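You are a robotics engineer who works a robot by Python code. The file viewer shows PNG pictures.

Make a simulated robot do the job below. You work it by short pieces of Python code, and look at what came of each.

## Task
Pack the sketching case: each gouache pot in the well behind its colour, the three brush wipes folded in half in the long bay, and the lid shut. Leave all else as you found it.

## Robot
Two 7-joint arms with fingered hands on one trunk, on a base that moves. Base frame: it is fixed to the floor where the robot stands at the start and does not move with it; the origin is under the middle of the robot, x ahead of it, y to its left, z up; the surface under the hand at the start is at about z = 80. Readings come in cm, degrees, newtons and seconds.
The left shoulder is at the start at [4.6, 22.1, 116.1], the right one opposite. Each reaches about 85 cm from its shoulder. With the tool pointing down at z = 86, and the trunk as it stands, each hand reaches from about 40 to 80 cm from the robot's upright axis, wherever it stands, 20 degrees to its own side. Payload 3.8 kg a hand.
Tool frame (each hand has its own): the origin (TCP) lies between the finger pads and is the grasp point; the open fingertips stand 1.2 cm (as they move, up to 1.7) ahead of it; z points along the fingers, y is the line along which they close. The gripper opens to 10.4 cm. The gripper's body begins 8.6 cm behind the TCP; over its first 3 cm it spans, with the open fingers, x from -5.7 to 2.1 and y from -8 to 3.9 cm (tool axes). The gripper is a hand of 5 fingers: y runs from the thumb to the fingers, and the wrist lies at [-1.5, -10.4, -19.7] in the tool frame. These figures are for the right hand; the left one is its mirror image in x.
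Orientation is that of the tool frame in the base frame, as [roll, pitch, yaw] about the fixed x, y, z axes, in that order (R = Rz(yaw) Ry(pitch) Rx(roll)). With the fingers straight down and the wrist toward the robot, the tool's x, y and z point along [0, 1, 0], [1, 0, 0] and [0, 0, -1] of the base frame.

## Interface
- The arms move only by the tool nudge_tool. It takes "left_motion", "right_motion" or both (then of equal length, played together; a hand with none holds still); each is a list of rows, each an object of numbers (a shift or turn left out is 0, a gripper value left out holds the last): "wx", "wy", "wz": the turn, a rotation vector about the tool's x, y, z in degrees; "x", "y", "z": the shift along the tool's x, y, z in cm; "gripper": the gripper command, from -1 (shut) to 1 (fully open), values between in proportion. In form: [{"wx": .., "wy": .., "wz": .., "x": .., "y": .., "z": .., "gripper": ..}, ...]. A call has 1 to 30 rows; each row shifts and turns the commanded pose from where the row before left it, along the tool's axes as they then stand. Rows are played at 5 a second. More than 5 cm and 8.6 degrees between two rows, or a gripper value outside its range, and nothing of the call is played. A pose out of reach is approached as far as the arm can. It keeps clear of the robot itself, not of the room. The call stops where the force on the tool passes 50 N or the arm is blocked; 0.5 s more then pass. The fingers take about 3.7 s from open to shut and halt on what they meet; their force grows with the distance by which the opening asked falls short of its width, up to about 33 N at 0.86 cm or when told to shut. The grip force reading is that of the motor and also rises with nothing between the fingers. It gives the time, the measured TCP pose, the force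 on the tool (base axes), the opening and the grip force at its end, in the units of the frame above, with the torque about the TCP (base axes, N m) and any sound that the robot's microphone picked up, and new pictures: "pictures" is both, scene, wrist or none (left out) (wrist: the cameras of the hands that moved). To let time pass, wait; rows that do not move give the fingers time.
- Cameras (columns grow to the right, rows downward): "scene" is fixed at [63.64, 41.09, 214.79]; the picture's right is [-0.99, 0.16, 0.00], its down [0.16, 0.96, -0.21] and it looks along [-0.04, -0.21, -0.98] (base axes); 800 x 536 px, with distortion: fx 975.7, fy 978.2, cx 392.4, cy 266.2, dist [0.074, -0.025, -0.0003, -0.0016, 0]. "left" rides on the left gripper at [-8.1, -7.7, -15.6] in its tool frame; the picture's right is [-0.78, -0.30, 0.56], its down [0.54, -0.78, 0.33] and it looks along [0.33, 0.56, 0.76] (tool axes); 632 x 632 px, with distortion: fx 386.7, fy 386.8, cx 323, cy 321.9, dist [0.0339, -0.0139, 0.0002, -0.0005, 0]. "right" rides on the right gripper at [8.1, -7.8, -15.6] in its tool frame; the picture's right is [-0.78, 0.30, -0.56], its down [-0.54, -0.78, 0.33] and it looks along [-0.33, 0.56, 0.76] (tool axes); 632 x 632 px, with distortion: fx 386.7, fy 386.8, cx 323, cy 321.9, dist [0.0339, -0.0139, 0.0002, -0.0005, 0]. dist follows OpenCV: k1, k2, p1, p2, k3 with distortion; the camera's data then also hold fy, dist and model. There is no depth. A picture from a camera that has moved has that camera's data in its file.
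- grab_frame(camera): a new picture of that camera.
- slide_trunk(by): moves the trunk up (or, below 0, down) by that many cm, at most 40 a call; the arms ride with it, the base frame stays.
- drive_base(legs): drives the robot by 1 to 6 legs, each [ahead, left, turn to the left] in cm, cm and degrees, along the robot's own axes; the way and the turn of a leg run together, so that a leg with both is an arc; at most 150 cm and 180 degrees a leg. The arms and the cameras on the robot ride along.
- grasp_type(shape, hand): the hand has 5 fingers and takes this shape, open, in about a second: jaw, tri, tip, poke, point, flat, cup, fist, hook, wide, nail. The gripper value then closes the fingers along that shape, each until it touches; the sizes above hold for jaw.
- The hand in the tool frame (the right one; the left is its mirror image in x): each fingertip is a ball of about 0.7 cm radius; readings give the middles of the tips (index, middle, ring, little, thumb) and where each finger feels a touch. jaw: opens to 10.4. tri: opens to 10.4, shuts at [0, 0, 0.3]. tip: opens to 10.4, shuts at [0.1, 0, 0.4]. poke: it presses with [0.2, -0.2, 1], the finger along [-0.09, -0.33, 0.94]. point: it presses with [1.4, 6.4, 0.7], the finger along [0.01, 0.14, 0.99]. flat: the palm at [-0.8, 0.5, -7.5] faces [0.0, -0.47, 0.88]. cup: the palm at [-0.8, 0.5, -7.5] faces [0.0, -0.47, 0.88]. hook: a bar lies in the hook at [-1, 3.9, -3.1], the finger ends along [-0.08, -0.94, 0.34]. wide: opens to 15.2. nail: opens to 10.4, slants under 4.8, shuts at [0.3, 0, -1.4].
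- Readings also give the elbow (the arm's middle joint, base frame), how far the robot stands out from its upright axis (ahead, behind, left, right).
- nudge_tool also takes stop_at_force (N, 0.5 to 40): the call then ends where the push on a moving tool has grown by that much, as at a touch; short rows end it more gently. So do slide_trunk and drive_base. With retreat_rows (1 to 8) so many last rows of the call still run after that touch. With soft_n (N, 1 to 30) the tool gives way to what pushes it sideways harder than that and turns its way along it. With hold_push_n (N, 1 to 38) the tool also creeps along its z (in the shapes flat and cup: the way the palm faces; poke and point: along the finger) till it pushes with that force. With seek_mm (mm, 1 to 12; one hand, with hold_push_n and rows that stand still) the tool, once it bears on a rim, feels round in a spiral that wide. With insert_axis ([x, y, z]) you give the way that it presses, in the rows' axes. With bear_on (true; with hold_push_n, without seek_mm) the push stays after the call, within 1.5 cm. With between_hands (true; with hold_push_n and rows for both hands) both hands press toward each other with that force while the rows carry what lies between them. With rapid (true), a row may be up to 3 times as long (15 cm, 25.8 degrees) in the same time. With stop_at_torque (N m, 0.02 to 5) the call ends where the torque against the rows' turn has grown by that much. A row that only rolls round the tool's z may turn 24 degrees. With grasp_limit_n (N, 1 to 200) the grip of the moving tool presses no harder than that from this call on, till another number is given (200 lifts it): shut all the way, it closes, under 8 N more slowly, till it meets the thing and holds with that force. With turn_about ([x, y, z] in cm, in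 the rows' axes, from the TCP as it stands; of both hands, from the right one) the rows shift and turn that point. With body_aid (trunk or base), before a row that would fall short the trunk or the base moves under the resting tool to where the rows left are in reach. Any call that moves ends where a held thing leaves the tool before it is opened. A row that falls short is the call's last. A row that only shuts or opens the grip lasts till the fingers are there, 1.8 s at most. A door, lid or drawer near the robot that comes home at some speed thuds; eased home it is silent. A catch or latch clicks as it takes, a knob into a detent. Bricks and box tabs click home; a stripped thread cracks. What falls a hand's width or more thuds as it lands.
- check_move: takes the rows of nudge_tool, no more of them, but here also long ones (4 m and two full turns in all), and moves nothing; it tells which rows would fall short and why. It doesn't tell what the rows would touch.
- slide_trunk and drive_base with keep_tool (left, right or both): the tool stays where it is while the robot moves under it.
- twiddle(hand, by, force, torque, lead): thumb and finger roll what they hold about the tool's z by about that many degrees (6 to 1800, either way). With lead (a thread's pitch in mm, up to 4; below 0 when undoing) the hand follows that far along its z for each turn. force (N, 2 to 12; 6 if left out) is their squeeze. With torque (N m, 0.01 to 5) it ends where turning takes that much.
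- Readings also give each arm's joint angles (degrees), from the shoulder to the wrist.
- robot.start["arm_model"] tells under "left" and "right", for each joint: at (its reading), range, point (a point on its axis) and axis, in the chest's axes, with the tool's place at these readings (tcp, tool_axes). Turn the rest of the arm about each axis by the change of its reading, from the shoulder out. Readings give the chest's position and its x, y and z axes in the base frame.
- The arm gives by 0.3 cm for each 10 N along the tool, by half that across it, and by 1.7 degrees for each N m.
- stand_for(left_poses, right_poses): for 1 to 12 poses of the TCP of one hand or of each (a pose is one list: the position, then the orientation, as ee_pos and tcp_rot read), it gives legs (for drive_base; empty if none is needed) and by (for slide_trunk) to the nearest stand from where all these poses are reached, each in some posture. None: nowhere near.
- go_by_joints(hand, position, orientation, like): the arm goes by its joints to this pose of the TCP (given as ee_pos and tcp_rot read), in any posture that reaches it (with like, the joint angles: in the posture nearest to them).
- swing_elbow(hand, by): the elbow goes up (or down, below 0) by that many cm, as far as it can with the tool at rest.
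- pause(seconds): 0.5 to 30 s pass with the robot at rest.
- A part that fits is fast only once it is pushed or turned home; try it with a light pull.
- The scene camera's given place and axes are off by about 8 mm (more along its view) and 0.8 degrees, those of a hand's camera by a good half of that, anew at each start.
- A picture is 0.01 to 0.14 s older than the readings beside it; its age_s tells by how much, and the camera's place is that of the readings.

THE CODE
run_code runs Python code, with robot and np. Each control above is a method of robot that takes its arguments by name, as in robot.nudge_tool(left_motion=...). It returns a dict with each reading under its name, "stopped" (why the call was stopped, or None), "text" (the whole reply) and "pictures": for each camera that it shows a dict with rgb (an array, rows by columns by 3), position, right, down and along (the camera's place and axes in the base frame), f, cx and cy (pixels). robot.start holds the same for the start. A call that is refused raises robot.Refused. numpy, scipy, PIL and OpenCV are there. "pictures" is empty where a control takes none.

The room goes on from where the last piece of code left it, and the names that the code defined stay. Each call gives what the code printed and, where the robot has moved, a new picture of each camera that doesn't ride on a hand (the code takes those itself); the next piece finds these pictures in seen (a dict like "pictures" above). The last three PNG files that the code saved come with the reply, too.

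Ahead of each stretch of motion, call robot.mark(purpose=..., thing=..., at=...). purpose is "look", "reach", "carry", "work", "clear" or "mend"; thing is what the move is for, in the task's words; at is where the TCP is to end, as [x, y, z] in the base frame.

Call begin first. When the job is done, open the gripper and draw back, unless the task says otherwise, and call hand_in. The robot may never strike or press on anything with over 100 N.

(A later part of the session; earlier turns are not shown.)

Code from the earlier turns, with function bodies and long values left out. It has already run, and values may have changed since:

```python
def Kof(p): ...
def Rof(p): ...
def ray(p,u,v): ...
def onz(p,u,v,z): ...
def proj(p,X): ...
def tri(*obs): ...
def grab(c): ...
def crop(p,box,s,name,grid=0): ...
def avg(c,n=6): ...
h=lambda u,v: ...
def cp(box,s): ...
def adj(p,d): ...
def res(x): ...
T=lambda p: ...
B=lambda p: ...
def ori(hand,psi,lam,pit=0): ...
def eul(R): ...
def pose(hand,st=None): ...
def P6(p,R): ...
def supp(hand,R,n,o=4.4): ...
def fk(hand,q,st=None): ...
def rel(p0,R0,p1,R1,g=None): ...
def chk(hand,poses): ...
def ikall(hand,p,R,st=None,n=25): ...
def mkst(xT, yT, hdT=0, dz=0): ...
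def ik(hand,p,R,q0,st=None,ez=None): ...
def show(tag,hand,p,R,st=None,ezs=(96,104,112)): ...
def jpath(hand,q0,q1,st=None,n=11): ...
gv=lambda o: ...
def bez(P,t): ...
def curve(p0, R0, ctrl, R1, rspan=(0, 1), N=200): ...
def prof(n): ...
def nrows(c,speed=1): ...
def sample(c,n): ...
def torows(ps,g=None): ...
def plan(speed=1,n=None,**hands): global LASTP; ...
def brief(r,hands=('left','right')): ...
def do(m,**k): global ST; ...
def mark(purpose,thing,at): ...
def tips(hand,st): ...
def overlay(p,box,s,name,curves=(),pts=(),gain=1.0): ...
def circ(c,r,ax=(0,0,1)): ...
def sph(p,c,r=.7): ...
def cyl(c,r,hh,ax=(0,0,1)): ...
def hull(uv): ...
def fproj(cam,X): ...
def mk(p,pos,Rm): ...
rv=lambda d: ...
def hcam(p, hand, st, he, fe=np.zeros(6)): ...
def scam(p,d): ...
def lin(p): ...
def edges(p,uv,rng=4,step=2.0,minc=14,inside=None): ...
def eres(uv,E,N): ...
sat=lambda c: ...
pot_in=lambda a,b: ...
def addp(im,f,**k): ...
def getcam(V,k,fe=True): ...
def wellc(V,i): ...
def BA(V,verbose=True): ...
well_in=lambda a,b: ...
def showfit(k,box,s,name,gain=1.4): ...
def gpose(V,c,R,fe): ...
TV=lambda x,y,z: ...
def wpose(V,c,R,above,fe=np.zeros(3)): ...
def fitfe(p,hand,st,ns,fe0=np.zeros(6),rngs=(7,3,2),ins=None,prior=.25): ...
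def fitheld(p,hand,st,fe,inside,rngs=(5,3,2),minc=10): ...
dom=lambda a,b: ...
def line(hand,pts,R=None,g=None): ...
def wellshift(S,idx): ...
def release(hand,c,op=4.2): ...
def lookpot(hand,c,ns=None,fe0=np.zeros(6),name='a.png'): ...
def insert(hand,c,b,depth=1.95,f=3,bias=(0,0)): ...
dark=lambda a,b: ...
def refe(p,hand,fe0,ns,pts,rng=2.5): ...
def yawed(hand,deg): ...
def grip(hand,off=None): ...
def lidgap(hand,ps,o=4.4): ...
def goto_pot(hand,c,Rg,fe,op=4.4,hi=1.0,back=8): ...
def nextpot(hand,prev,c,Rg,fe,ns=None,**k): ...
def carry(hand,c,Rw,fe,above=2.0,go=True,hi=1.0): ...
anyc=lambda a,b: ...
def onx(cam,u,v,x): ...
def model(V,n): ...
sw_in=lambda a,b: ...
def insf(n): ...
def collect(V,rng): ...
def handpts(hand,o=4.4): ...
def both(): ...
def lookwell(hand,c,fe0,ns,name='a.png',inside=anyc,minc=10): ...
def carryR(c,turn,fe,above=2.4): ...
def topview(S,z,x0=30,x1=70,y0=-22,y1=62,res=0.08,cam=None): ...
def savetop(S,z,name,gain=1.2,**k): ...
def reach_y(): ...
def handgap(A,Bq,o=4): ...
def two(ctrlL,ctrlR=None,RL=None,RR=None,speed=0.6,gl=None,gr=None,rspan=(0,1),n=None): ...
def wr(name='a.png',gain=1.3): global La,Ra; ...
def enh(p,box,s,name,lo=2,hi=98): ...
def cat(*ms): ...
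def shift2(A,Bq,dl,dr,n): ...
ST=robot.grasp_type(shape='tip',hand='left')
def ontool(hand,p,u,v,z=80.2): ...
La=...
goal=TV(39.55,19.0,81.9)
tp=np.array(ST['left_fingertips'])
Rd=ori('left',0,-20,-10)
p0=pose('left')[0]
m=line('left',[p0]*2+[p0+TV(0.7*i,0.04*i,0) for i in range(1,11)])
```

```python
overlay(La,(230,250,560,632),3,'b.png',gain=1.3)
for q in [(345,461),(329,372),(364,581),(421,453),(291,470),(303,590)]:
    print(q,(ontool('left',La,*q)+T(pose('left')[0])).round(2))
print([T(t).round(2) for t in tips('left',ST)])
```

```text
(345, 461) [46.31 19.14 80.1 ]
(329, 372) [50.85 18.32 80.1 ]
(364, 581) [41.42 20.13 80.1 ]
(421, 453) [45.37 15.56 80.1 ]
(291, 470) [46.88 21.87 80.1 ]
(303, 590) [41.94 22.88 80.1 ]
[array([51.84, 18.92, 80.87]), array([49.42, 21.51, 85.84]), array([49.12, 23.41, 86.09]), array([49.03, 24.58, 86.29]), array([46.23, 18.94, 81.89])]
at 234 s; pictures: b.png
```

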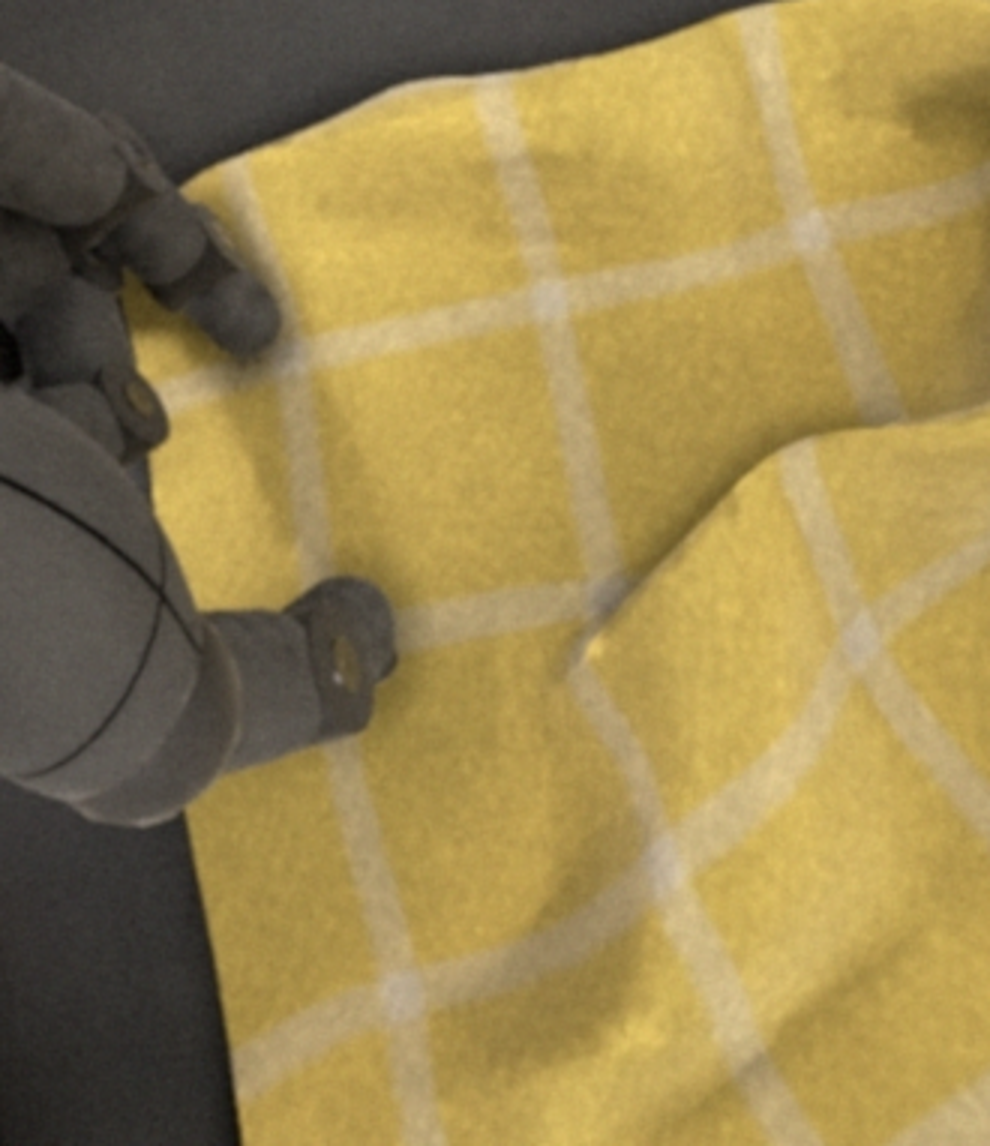

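```python
p0=pose('left')[0]
Rd=ori('left',6,-21,-1)
goal=TV(46.05,19.3,82.2)
m=plan(n=6,left=dict(ctrl=[p0+[0,0,3.2],goal+[0,0,2.5],goal],R=Rd))
print(handgap(LASTP['left'],[pose('right')]*len(LASTP['left']),4))
print(robot.check_move(**m)['text'][:400])
mark('reach','yellow brush wipe',goal-[0,0,0.8])
if handgap(LASTP['left'],[pose('right')]*len(LASTP['left']),4)>0.8:
    do(m)
    print([T(t).round(2) for t in tips('left',ST)])
    wr()
```

```text
2.7
every row is in reach
left fingertips at the last pose, as now bent (base frame): [[51.7, 10.6, 81.0], [49.5, 13.9, 85.6], [49.6, 15.8, 85.8], [49.9, 17.0, 86.0], [46.2, 12.1, 81.3]]
t 235.3 stopped: None base [5.11, 21.28, -0.5] chest [5.8, 21.38, 116.74] out [50.0, 36.0, 38.0, 58.0]
  left T [46.37 19.53 81.48] rot [-178.1, 20.8, 75.2] F [0.0, -0.1, 0.1] open 4.4 grip 7.5 elbT [21. 57. 97.] q [ 51.  24. -71. 107.  28. -64.  68.]
  > left joints allow a turn about the tool's z of: [200.0, -130.0]
[array([49.12, 19.07, 81.04]), array([46.39, 22.03, 85.63]), array([46.27, 23.96, 85.82]), array([46.28, 25.14, 85.98]), array([43.46, 19.69, 81.36])]
at 235 s; pictures: scene, a.png
```

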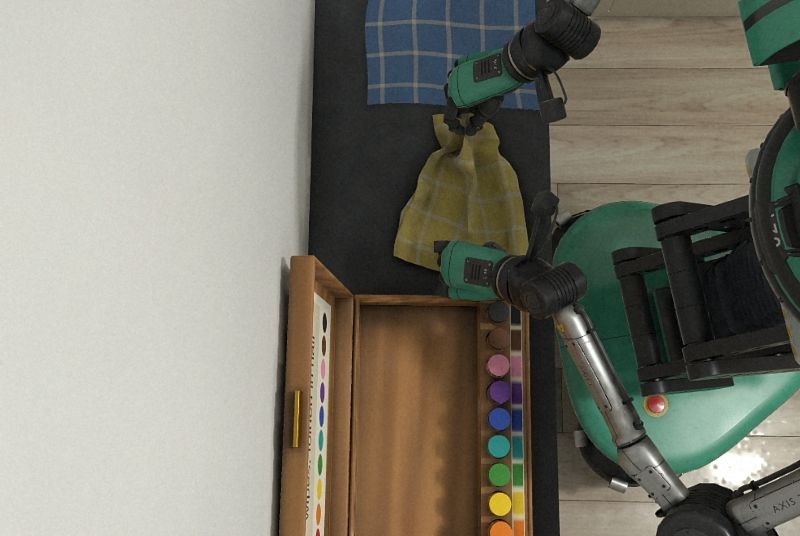

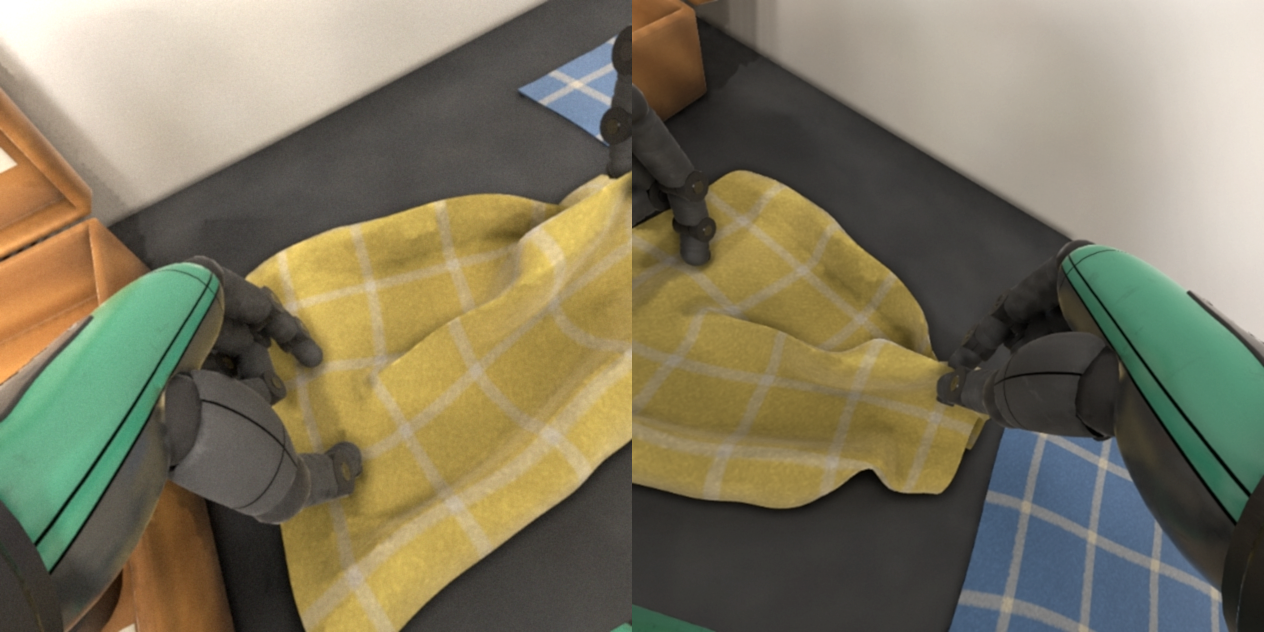

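```python
overlay(La,(230,230,560,632),3,'b.png',gain=1.3)
for q in [(293,303),(302,372),(332,470),(356,575),(378,364),(405,432),(372,288)]:
    print(q,(ontool('left',La,*q)+T(pose('left')[0])).round(2))
S=avg('scene',4)
savetop(S,80.2,'c.png',x0=28,x1=66,y0=-10,y1=34,res=0.05,gain=1.3)
```

```text
(293, 303) [53.53 18.67 80.1 ]
(302, 372) [49.01 19.93 80.1 ]
(332, 470) [43.61 20.56 80.1 ]
(356, 575) [39.43 21.38 80.1 ]
(378, 364) [47.32 16.06 80.1 ]
(405, 432) [43.58 16.61 80.1 ]
(372, 288) [51.8  14.05 80.1 ]
at 235 s; pictures: b.png, c.png
```

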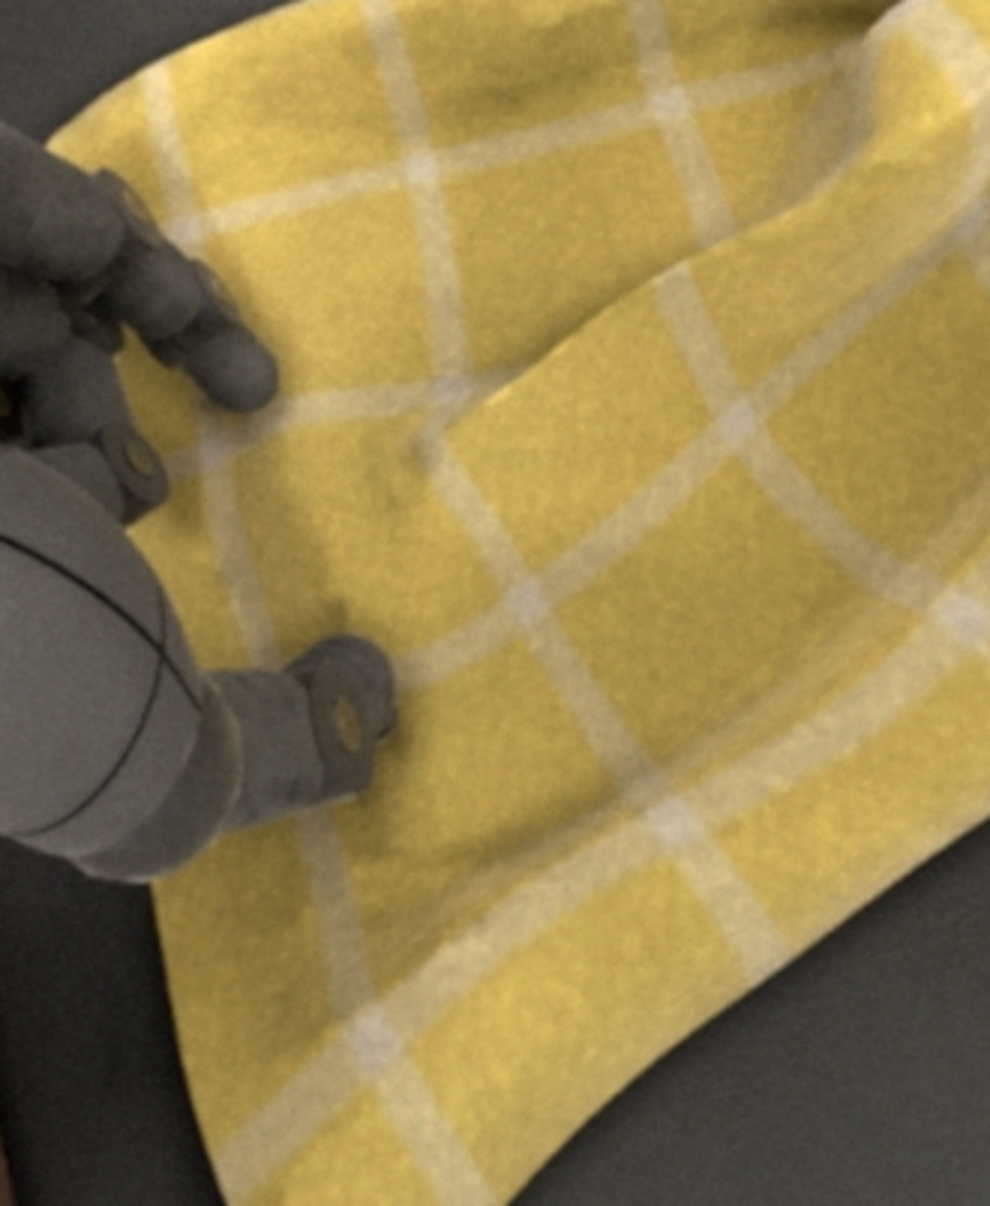

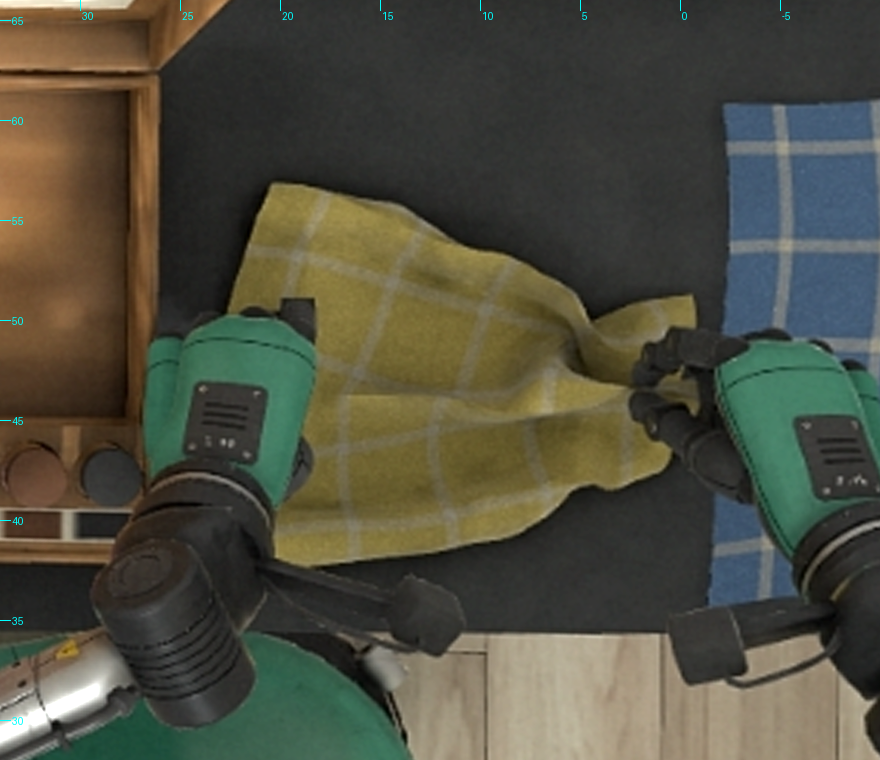

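```python
p0=pose('left')[0]
Rd=ori('left',8,-21,0)
goal=TV(48.35,19.5,81.7)
m=plan(n=5,left=dict(ctrl=[p0+[0,0,1.8],goal+[0,0,1.6],goal],R=Rd))
print(handgap(LASTP['left'],[pose('right')]*len(LASTP['left']),4))
mark('reach','yellow brush wipe',goal-[0,0,0.4])
do(m)
print([T(t).round(2) for t in tips('left',ST)])
wr()
overlay(La,(230,230,560,632),3,'b.png',gain=1.3)
```

```text
3.5
t 236.2 stopped: stopped in row 3 (left hand): the held thing left the tool; the commanded pose is now the measured one base [5.11, 21.28, -0.5] chest [5.82, 21.37, 116.74] out [51.0, 36.0, 38.0, 58.0]
  left T [47.42 19.54 82.7 ] rot [-178.8, 21.1, 73.7] F [0.0, 0.1, 0.5] open 4.1 grip 0.1 elbT [21. 57. 97.] q [ 52.  24. -70. 106.  30. -64.  66.]
  > left joints allow a turn about the tool's z of: [200.0, -130.0]
  > stopped in row 3 (left hand): the held thing left the tool; the commanded pose is now the measured one
[array([50.17, 19.02, 82.3 ]), array([47.4 , 21.98, 86.95]), array([47.41, 23.94, 87.06]), array([47.37, 25.17, 87.43]), array([44.52, 19.77, 82.55])]
at 236 s; pictures: scene, a.png, b.png
```

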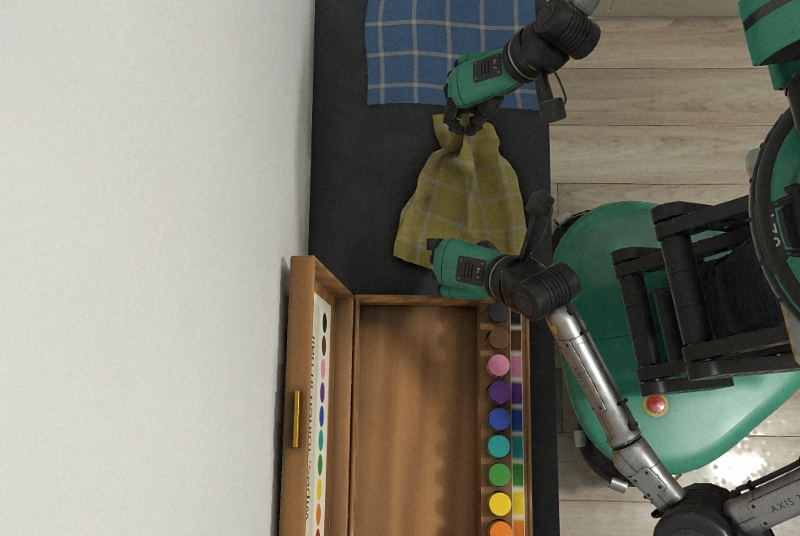

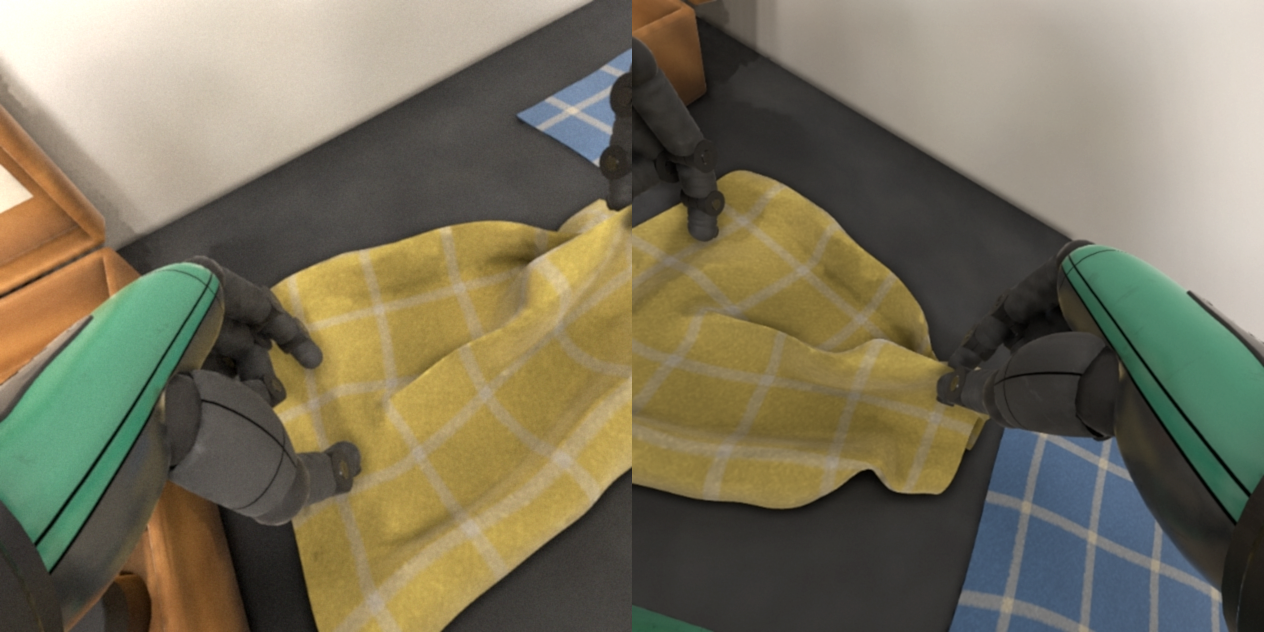

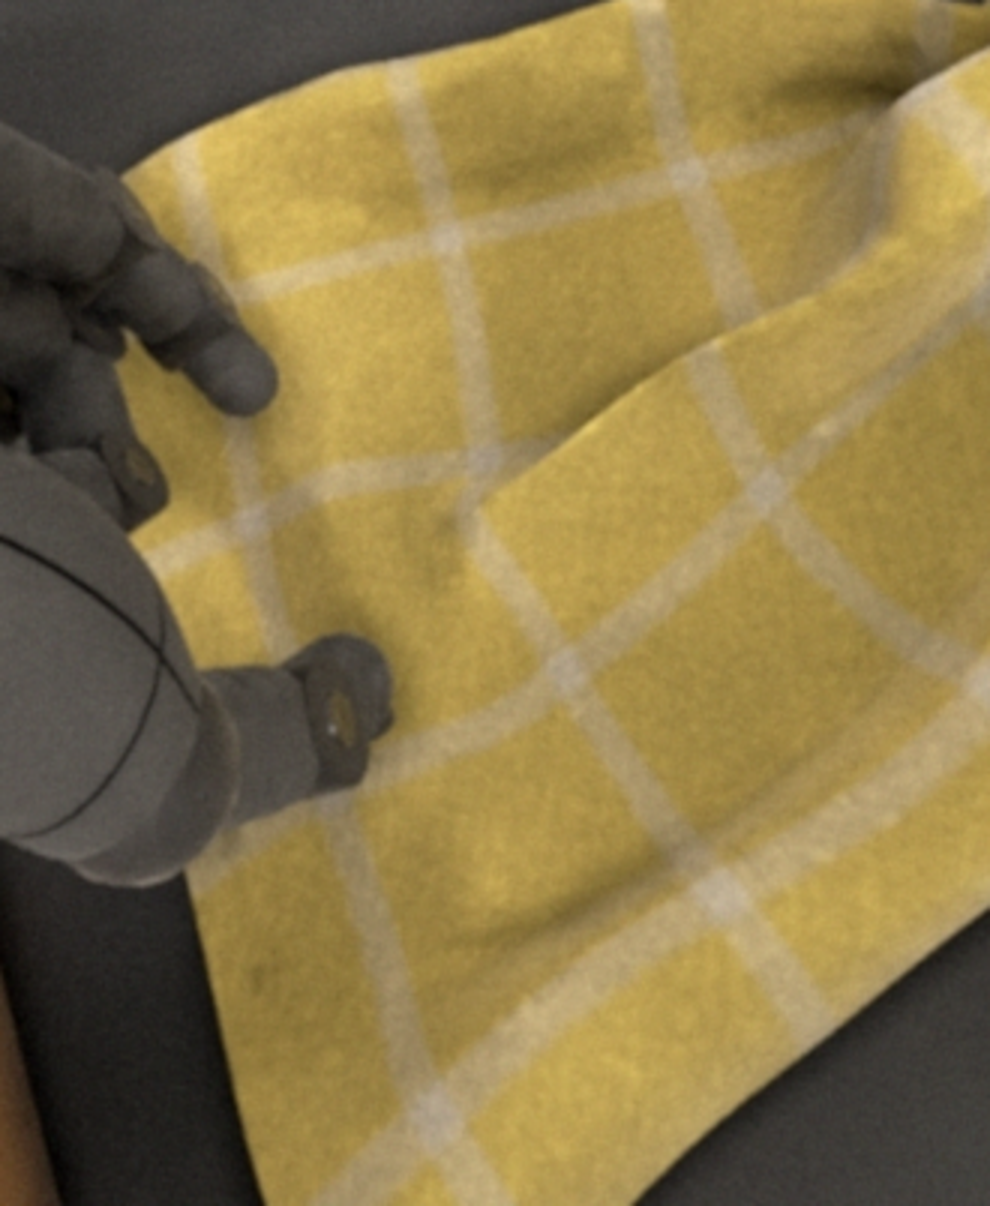

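```python
print((ontool('left',La,312,404)+T(pose('left')[0])).round(2))
p0=pose('left')[0]
goal=TV(48.3,19.55,81.75)
m=plan(n=3,left=dict(ctrl=[goal+[0,0,0.9],goal],R=ori('left',8,-21,0)))
mark('reach','yellow brush wipe',goal-[0,0,0.4])
do(m)
do({'left_motion':[{}]*5},hold_push_n=12)
print([T(t).round(2) for t in tips('left',ST)])
do({'left_motion':[{'gripper':-1}]},hold_push_n=12,grasp_limit_n=15)
tp=np.array(ST['left_fingertips']);print(tp,np.linalg.norm(tp[0]-tp[4]))
wr()
overlay(La,(200,230,560,632),2.7,'b.png',gain=1.3)
```

```text
[48.64 20.26 80.1 ]
t 237.1 stopped: None base [5.11, 21.28, -0.5] chest [5.8, 21.37, 116.74] out [51.0, 36.0, 38.0, 58.0]
  left T [48.23 19.53 81.84] rot [-179.9, 21.0, 72.4] F [0.0, 0.0, 0.2] open 4.33 grip 0.0 elbT [21. 57. 97.] q [ 52.  24. -70. 104.  30. -61.  64.]
  > left joints allow a turn about the tool's z of: [160.0, -140.0]
t 238.3 stopped: None base [5.11, 21.29, -0.5] chest [5.71, 21.46, 116.77] out [51.0, 36.0, 38.0, 58.0]
  left T [48.29 19.27 81.22] rot [-179.7, 21.0, 72.3] F [0.9, 4.7, 13.0] open 4.3 grip 0.1 elbT [21. 56. 97.] q [ 52.  23. -70. 102.  30. -60.  63.]
  > left_mean force: [0.57, 2.62, 7.39]
  > left_touch: [-, -, -, -, [0.67, -3.18, 1.08]]
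  > right_mean force: [0.16, 0.49, -0.25]
  > left joints allow a turn about the tool's z of: [40.0, -150.0]
[array([51.03, 18.7 , 80.86]), array([48.23, 21.71, 85.29]), array([48.19, 23.65, 85.47]), array([48.26, 24.85, 85.74]), array([45.37, 19.66, 80.96])]
t 241.2 stopped: None base [5.11, 21.28, -0.5] chest [5.67, 21.42, 116.76] out [51.0, 36.0, 38.0, 58.0]
  left T [48.09 19.15 81.22] rot [-179.7, 21.1, 72.3] F [-2.8, 1.7, 9.0] open 0.0 grip 15.3 elbT [21. 56. 97.] q [ 52.  23. -70. 103.  29. -60.  64.]
  > left_touch: [-, -, -, -, [0.64, -1.85, 1.12]]
  > left joints allow a turn about the tool's z of: [40.0, -150.0]
[[-0.26 -0.22  0.19]
 [ 0.8  -0.3  -5.17]
 [ 2.49 -0.74 -6.01]
 [ 3.61 -0.78 -6.65]
 [-0.04 -1.56  0.31]] 1.363231455036158
at 241 s; pictures: scene, a.png, b.png
```

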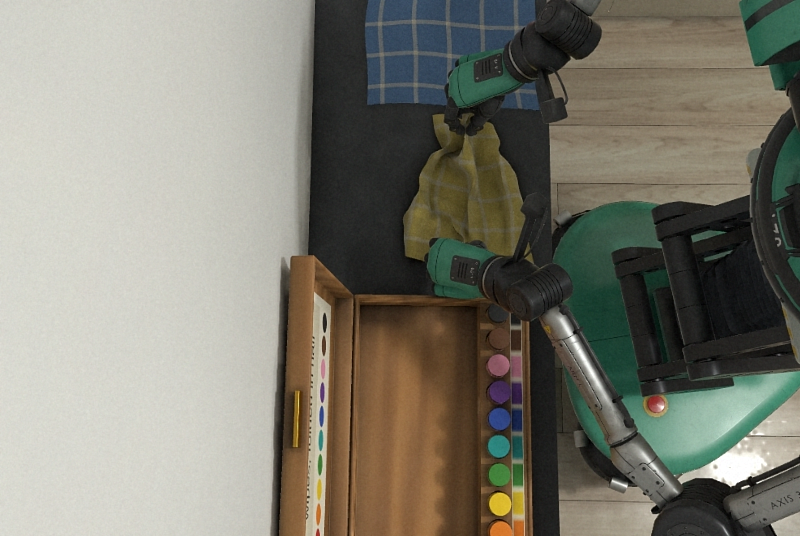

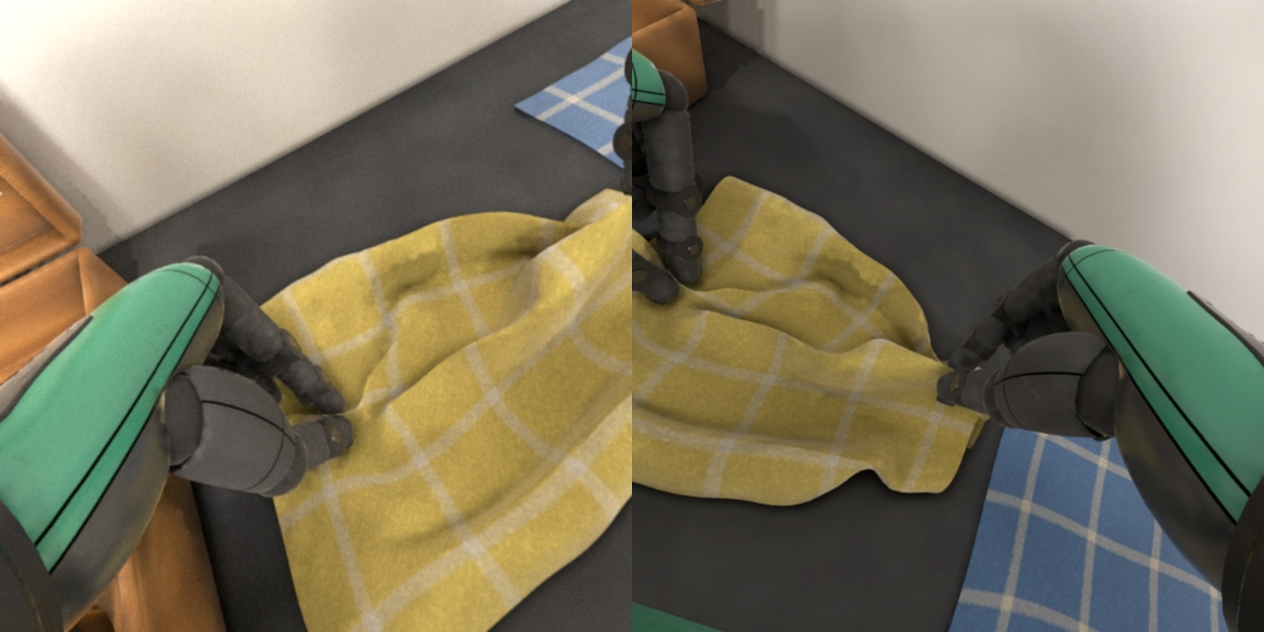

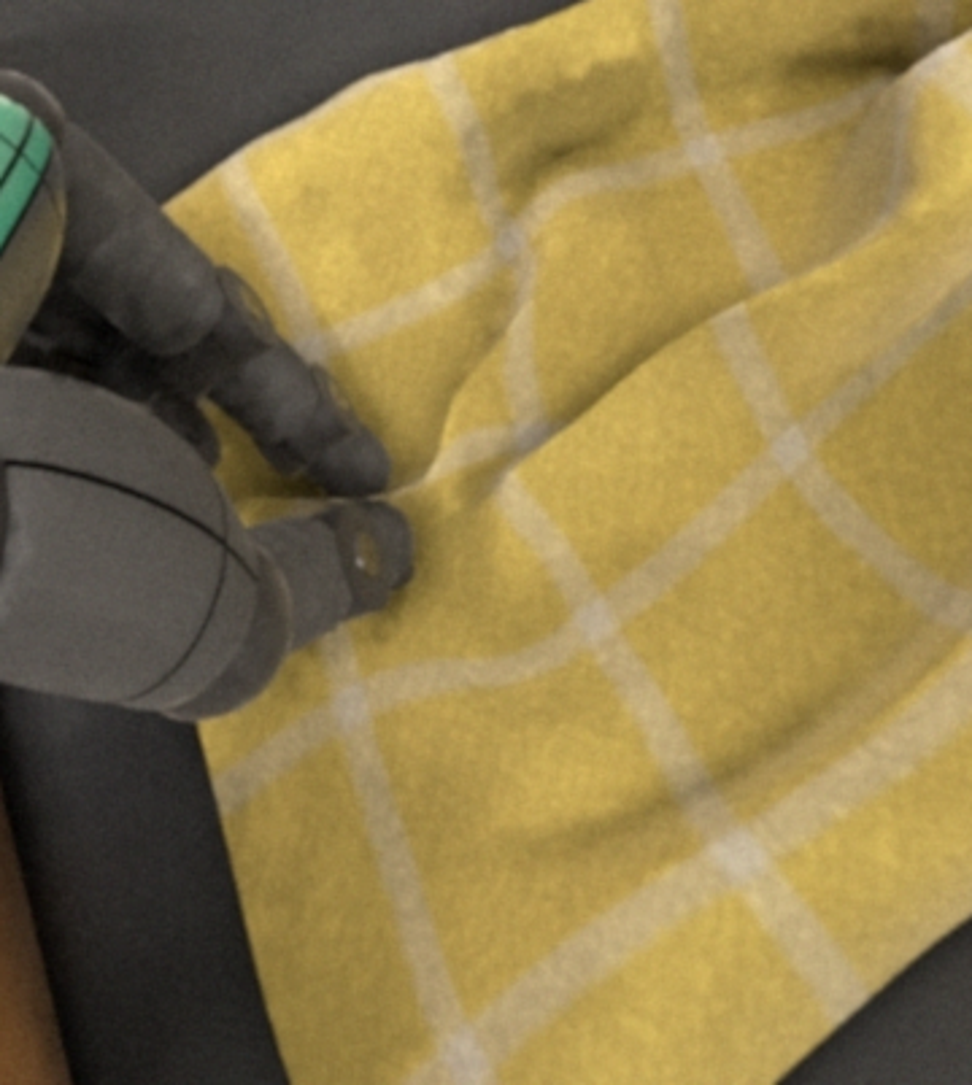

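```python
f=cp((200,230),2.7)
a=ontool('left',La,*f(315,348));b=ontool('left',La,*f(350,703));print(a,b,np.linalg.norm(a-b))
p0=pose('left')[0]
m=line('left',[p0+TV(0,-0.05*i,z) for i,z in enumerate([0.6,1.2,2,2.8,3.7,4.6,5.4])])
mark('work','yellow brush wipe',p0+[0,0,5.4])
do(m)
tp=np.array(ST['left_fingertips']);print(tp,np.linalg.norm(tp[0]-tp[4]))
wr()
```

```text
[ 2.9  -0.81 -1.12] [-3.45  1.57 -1.12] 6.784938139518944
t 243.3 stopped: None base [5.11, 21.28, -0.5] chest [5.82, 21.37, 116.74] out [51.0, 36.0, 37.0, 58.0]
  left T [48.18 18.94 86.19] rot [-180.0, 21.0, 72.3] F [0.1, -0.1, -0.1] open 0.0 grip 6.7 elbT [22. 56. 98.] q [ 55.  22. -67. 107.  32. -67.  64.]
  > left joints allow a turn about the tool's z of: [200.0, -130.0]
[[-0.21 -0.04  0.34]
 [ 0.8  -0.18 -5.92]
 [ 2.53 -0.59 -6.53]
 [ 3.68 -0.52 -7.02]
 [ 0.   -1.27  0.37]] 1.248158643762883
at 243 s; pictures: scene, a.png
```

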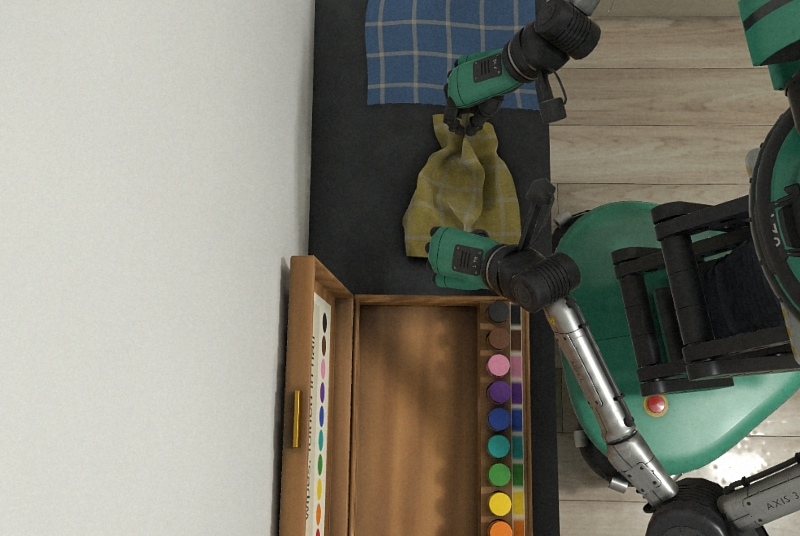

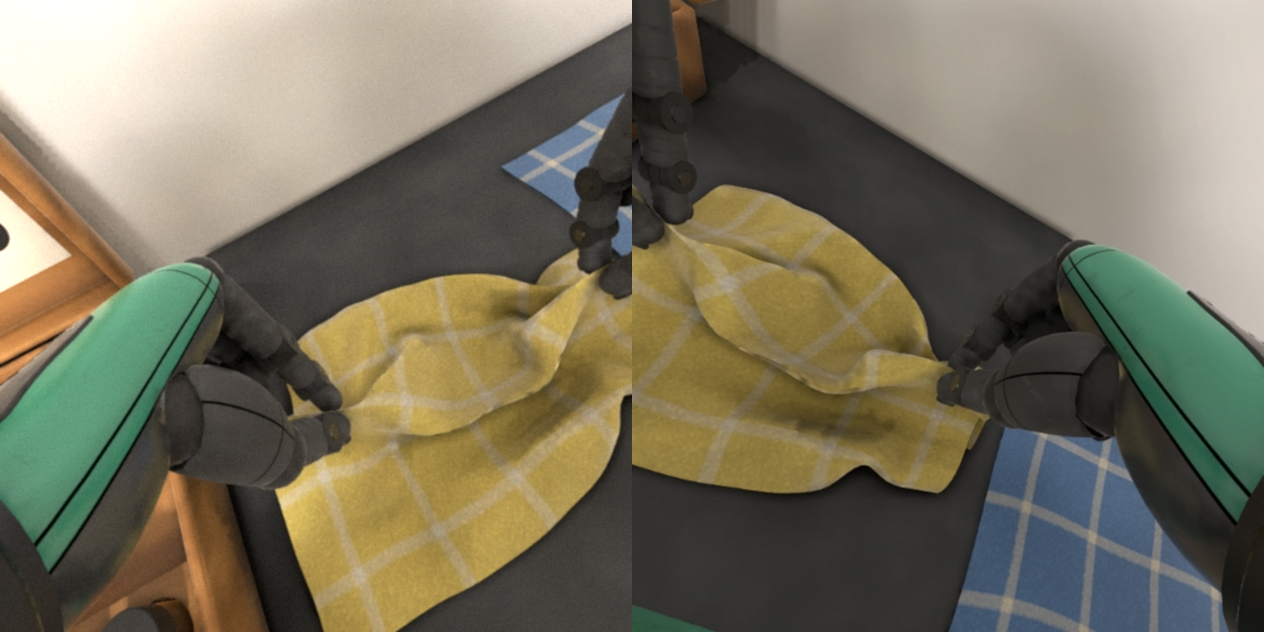

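```python
RL=ori('left',2,-20,0);RR=ori('right',0,-14,0)
m=plan(speed=0.3,left=dict(ctrl=[TV(48.5,19.8,92),TV(49,22.0,98),TV(50,24.0,101)],R=RL),right=dict(ctrl=[TV(47.5,3.3,92),TV(49,4.9,98),TV(50,6.8,101)],R=RR))
print(len(m['left_motion']),handgap(LASTP['left'],LASTP['right'],0),[round(np.linalg.norm(a[0]-b[0]),1) for a,b in zip(LASTP['left'],LASTP['right'])])
c=robot.check_move(**m)['text'];print(c[:300])
if c.startswith('every row'):
    mark('work','yellow brush wipe',TV(50,24,101))
    do(m)
    for hd in ('left','right'):
        tp=np.array(ST[hd+'_fingertips']);print(np.linalg.norm(tp[0]-tp[4]))
    wr()
```

```text
14 2.9 [np.float64(15.1), np.float64(15.2), np.float64(15.4), np.float64(15.7), np.float64(15.9), np.float64(16.2), np.float64(16.4), np.float64(16.5), np.float64(16.7), np.float64(16.8), np.float64(17.0), np.float64(17.1), np.float64(17.1), np.float64(17.2), np.float64(17.2)]
every row is in reach
left fingertips at the last pose, as now bent (base frame): [[53.2, 15.0, 100.8], [53.6, 18.0, 106.3], [53.7, 19.8, 106.2], [54.0, 21.1, 106.3], [51.9, 15.4, 100.6]]
right fingertips at the last pose, as now bent (base frame): [[51.8, -1.8, 100.6], [49.9, -3.8, 106.6], [49.4, -
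t 246.6 stopped: None base [5.11, 21.28, -0.5] chest [5.84, 21.38, 116.72] out [53.0, 36.0, 38.0, 58.0]
  left T [ 50.01  23.97 100.97] rot [179.9, 20.1, 78.6] F [0.1, 0.2, 0.0] open 0.0 grip 6.4 elbT [ 25.  58. 104.] q [ 67.  24. -55. 113.  45. -85.  65.]
  right T [ 49.97   6.78 100.99] rot [180.0, -14.0, 80.2] F [0.1, 0.7, 0.1] open 0.1 grip 7.0 elbT [ 21. -26. 115.] q [  78.   82.  -64.  134. -114.   69. -111.]
  > left joints allow a turn about the tool's z of: [210.0, -130.0]
  > right joints allow a turn about the tool's z of: [310.0, -40.0]
1.248158643762883
1.3545478950557635
at 247 s; pictures: scene, a.png
```

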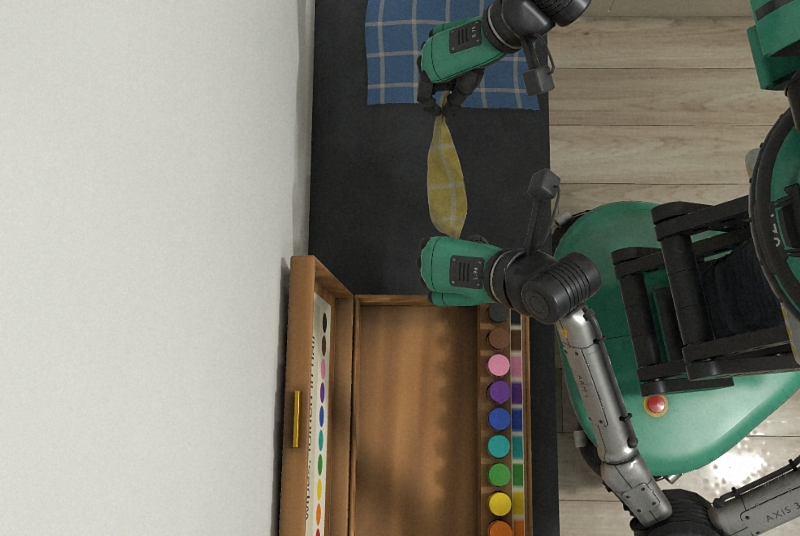

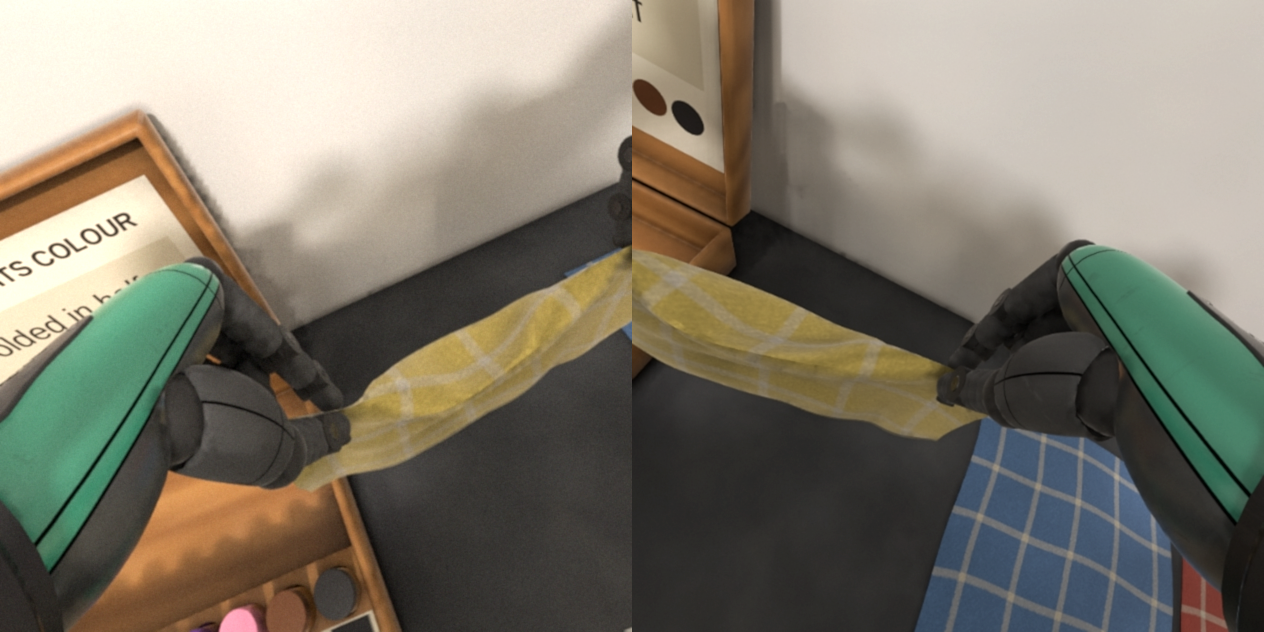

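```python
def pinchoff(hand,R=None):
    tp=np.array(ST[hand+'_fingertips']);c=(tp[0]+tp[4])/2;R=pose(hand)[1] if R is None else R
    return R@c
def casegap(hand,ps,o=1.0):
    best=99
    for p,R in ps:
        P=handpts(hand,o)[[1,2,3,4,5,6,7,11,12,13]].copy();P[7]=[0,-2.6-o/2,-2.3,1];X=T(P[:,:3]@R.T+p)
        for lo,hi in [((41.2,28,80),(44.6,63,87.6)),((38.6,27.4,80),(45.2,63.5,85.5)),((38.6,27.4,80),(62,28.2,85.5)),((38.6,62.8,80),(62,63.5,85.5)),((61.2,27.4,80),(62,63.5,85.5))]:
            d=np.linalg.norm(np.clip(np.maximum(np.array(lo)-X,X-np.array(hi)),0,None),axis=1)-P[:,3]
            best=min(best,d.min())
    return round(float(best),1)
RL=ori('left',0,-17,0);RR=ori('right',4,-17,0)
oL=pinchoff('left',RL);oR=pinchoff('right',RR);print(T(oL),T(oR))
def both(pts,RL,RR,sp,yc,speed,**k):
    oL=pinchoff('left',RL);oR=pinchoff('right',RR)
    return plan(speed=speed,left=dict(ctrl=[TV(x,(yc if y is None else y)+sp/2,z)-oL for x,y,z in pts],R=RL,**k),right=dict(ctrl=[TV(x,(yc if y is None else y)-sp/2,z)-oR for x,y,z in pts],R=RR,**k))
m=both([(51,28,102),(54,45.1,105),(58,45.1,100),(59.4,45.1,94.8)],RL,RR,17.2,45.1,0.55)
print(len(m['left_motion']),handgap(LASTP['left'],LASTP['right'],0),lidgap('left',LASTP['left'],0),lidgap('right',LASTP['right'],0))
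for a,b in zip(LASTP['left'],LASTP['right']): print(T(a[0]).round(1),T(b[0]).round(1))
c=robot.check_move(**m)['text'];print(c[:600])
mC=m;LC=LASTP
```

```text
[-0.66 -0.2  -0.31] [ 0.7   0.23 -0.32]
17 4.1 -0.8 0.5
[ 50.  24. 101.] [ 50.    6.8 101. ]
[ 50.1  24.8 101.1] [ 50.    7.6 101.1]
[ 50.3  26.5 101.2] [ 50.1   9.3 101.3]
[ 50.7  28.8 101.5] [ 50.2  11.6 101.5]
[ 51.1  31.2 101.8] [ 50.4  14.  101.8]
[ 51.4  33.6 102.1] [ 50.7  16.3 102.1]
[ 51.9  36.  102.3] [ 51.   18.6 102.3]
[ 52.4  38.3 102.5] [ 51.4  21.  102.5]
[ 52.9  40.7 102.6] [ 51.8  23.3 102.6]
[ 53.5  43.  102.7] [ 52.4  25.6 102.7]
[ 54.1  45.3 102.6] [ 53.   27.9 102.6]
[ 54.9  47.6 102.4] [ 53.7  30.2 102.4]
[ 55.8  49.8 101.9] [ 54.6  32.3 101.9]
[ 56.9  51.7 101. ] [ 55.6  34.2 101. ]
[58.1 53.2 99.5] [56.8 35.6 99.5]
[59.2 53.8 97.5] [57.9 36.2 97.5]
[59.8 53.9 95.9] [58.5 36.3 95.9]
[60.1 53.9 95.1] [58.7 36.3 95.1]
every row is in reach
left fingertips at the last pose, as now bent (base frame): [[68.2, 42.8, 94.9], [68.5, 45.6, 100.6], [68.5, 47.4, 100.7], [68.7, 48.7, 100.8], [66.9, 43.2, 94.8]]
right fingertips at the last pose, as now bent (base frame): [[65.3, 26.0, 94.8], [63.5, 23.5, 100.6], [63.1, 21.7, 100.7], [62.8, 20.5, 100.8], [63.9, 26.2, 94.9]]
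at 247 s; pictures: scene
```

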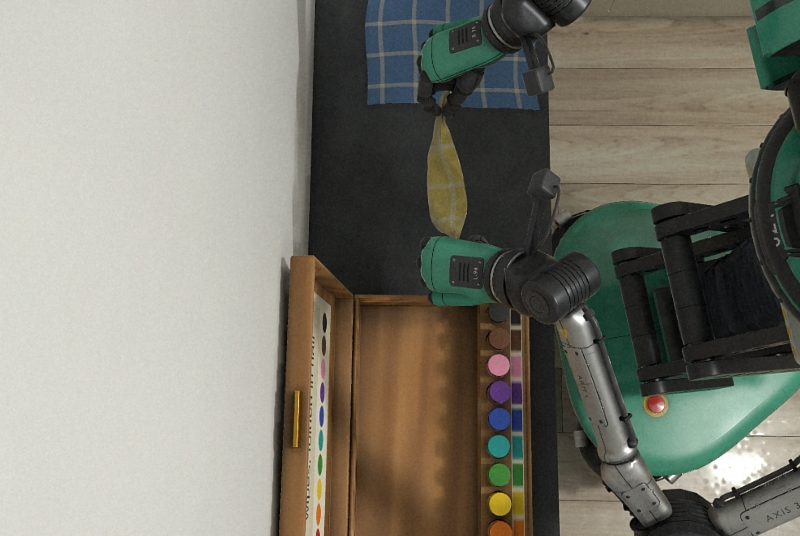

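```python
RL=ori('left',0,-17,4);RR=ori('right',4,-17,0)
m=both([(51,28,101.5),(53.5,45.1,104),(57.5,45.1,100),(59.1,45.1,94.8)],RL,RR,17.2,45.1,0.55)
print(len(m['left_motion']),handgap(LASTP['left'],LASTP['right'],0),lidgap('left',LASTP['left'],0),lidgap('right',LASTP['right'],0))
c=robot.check_move(**m)['text'];print(c[:30])
if c.startswith('every row'):
    mark('carry','yellow brush wipe',LASTP['left'][-1][0])
    do(m)
    wr()
```

```text
17 4.1 -0.2 0.8
every row is in reach
left fin
t 251.0 stopped: None base [5.11, 21.28, -0.5] chest [5.83, 21.4, 116.73] out [67.0, 36.0, 50.0, 37.0]
  left T [59.79 53.91 95.16] rot [175.8, 17.1, 79.2] F [0.3, 0.0, -0.1] open 0.0 grip 6.9 elbT [ 17.  67. 105.] q [ 58.  47. -40.  88.  66. -63.  21.]
  right T [58.38 36.29 95.14] rot [-180.0, -16.9, 84.2] F [0.7, 0.2, 0.0] open 0.12 grip 6.5 elbT [ 38.  -3. 110.] q [  83.   22.  -78.   91. -135.   73.  -98.]
  > left joints allow a turn about the tool's z of: [80.0, -130.0]
  > right joints allow a turn about the tool's z of: [90.0, -50.0]
at 252 s; pictures: scene, a.png
```

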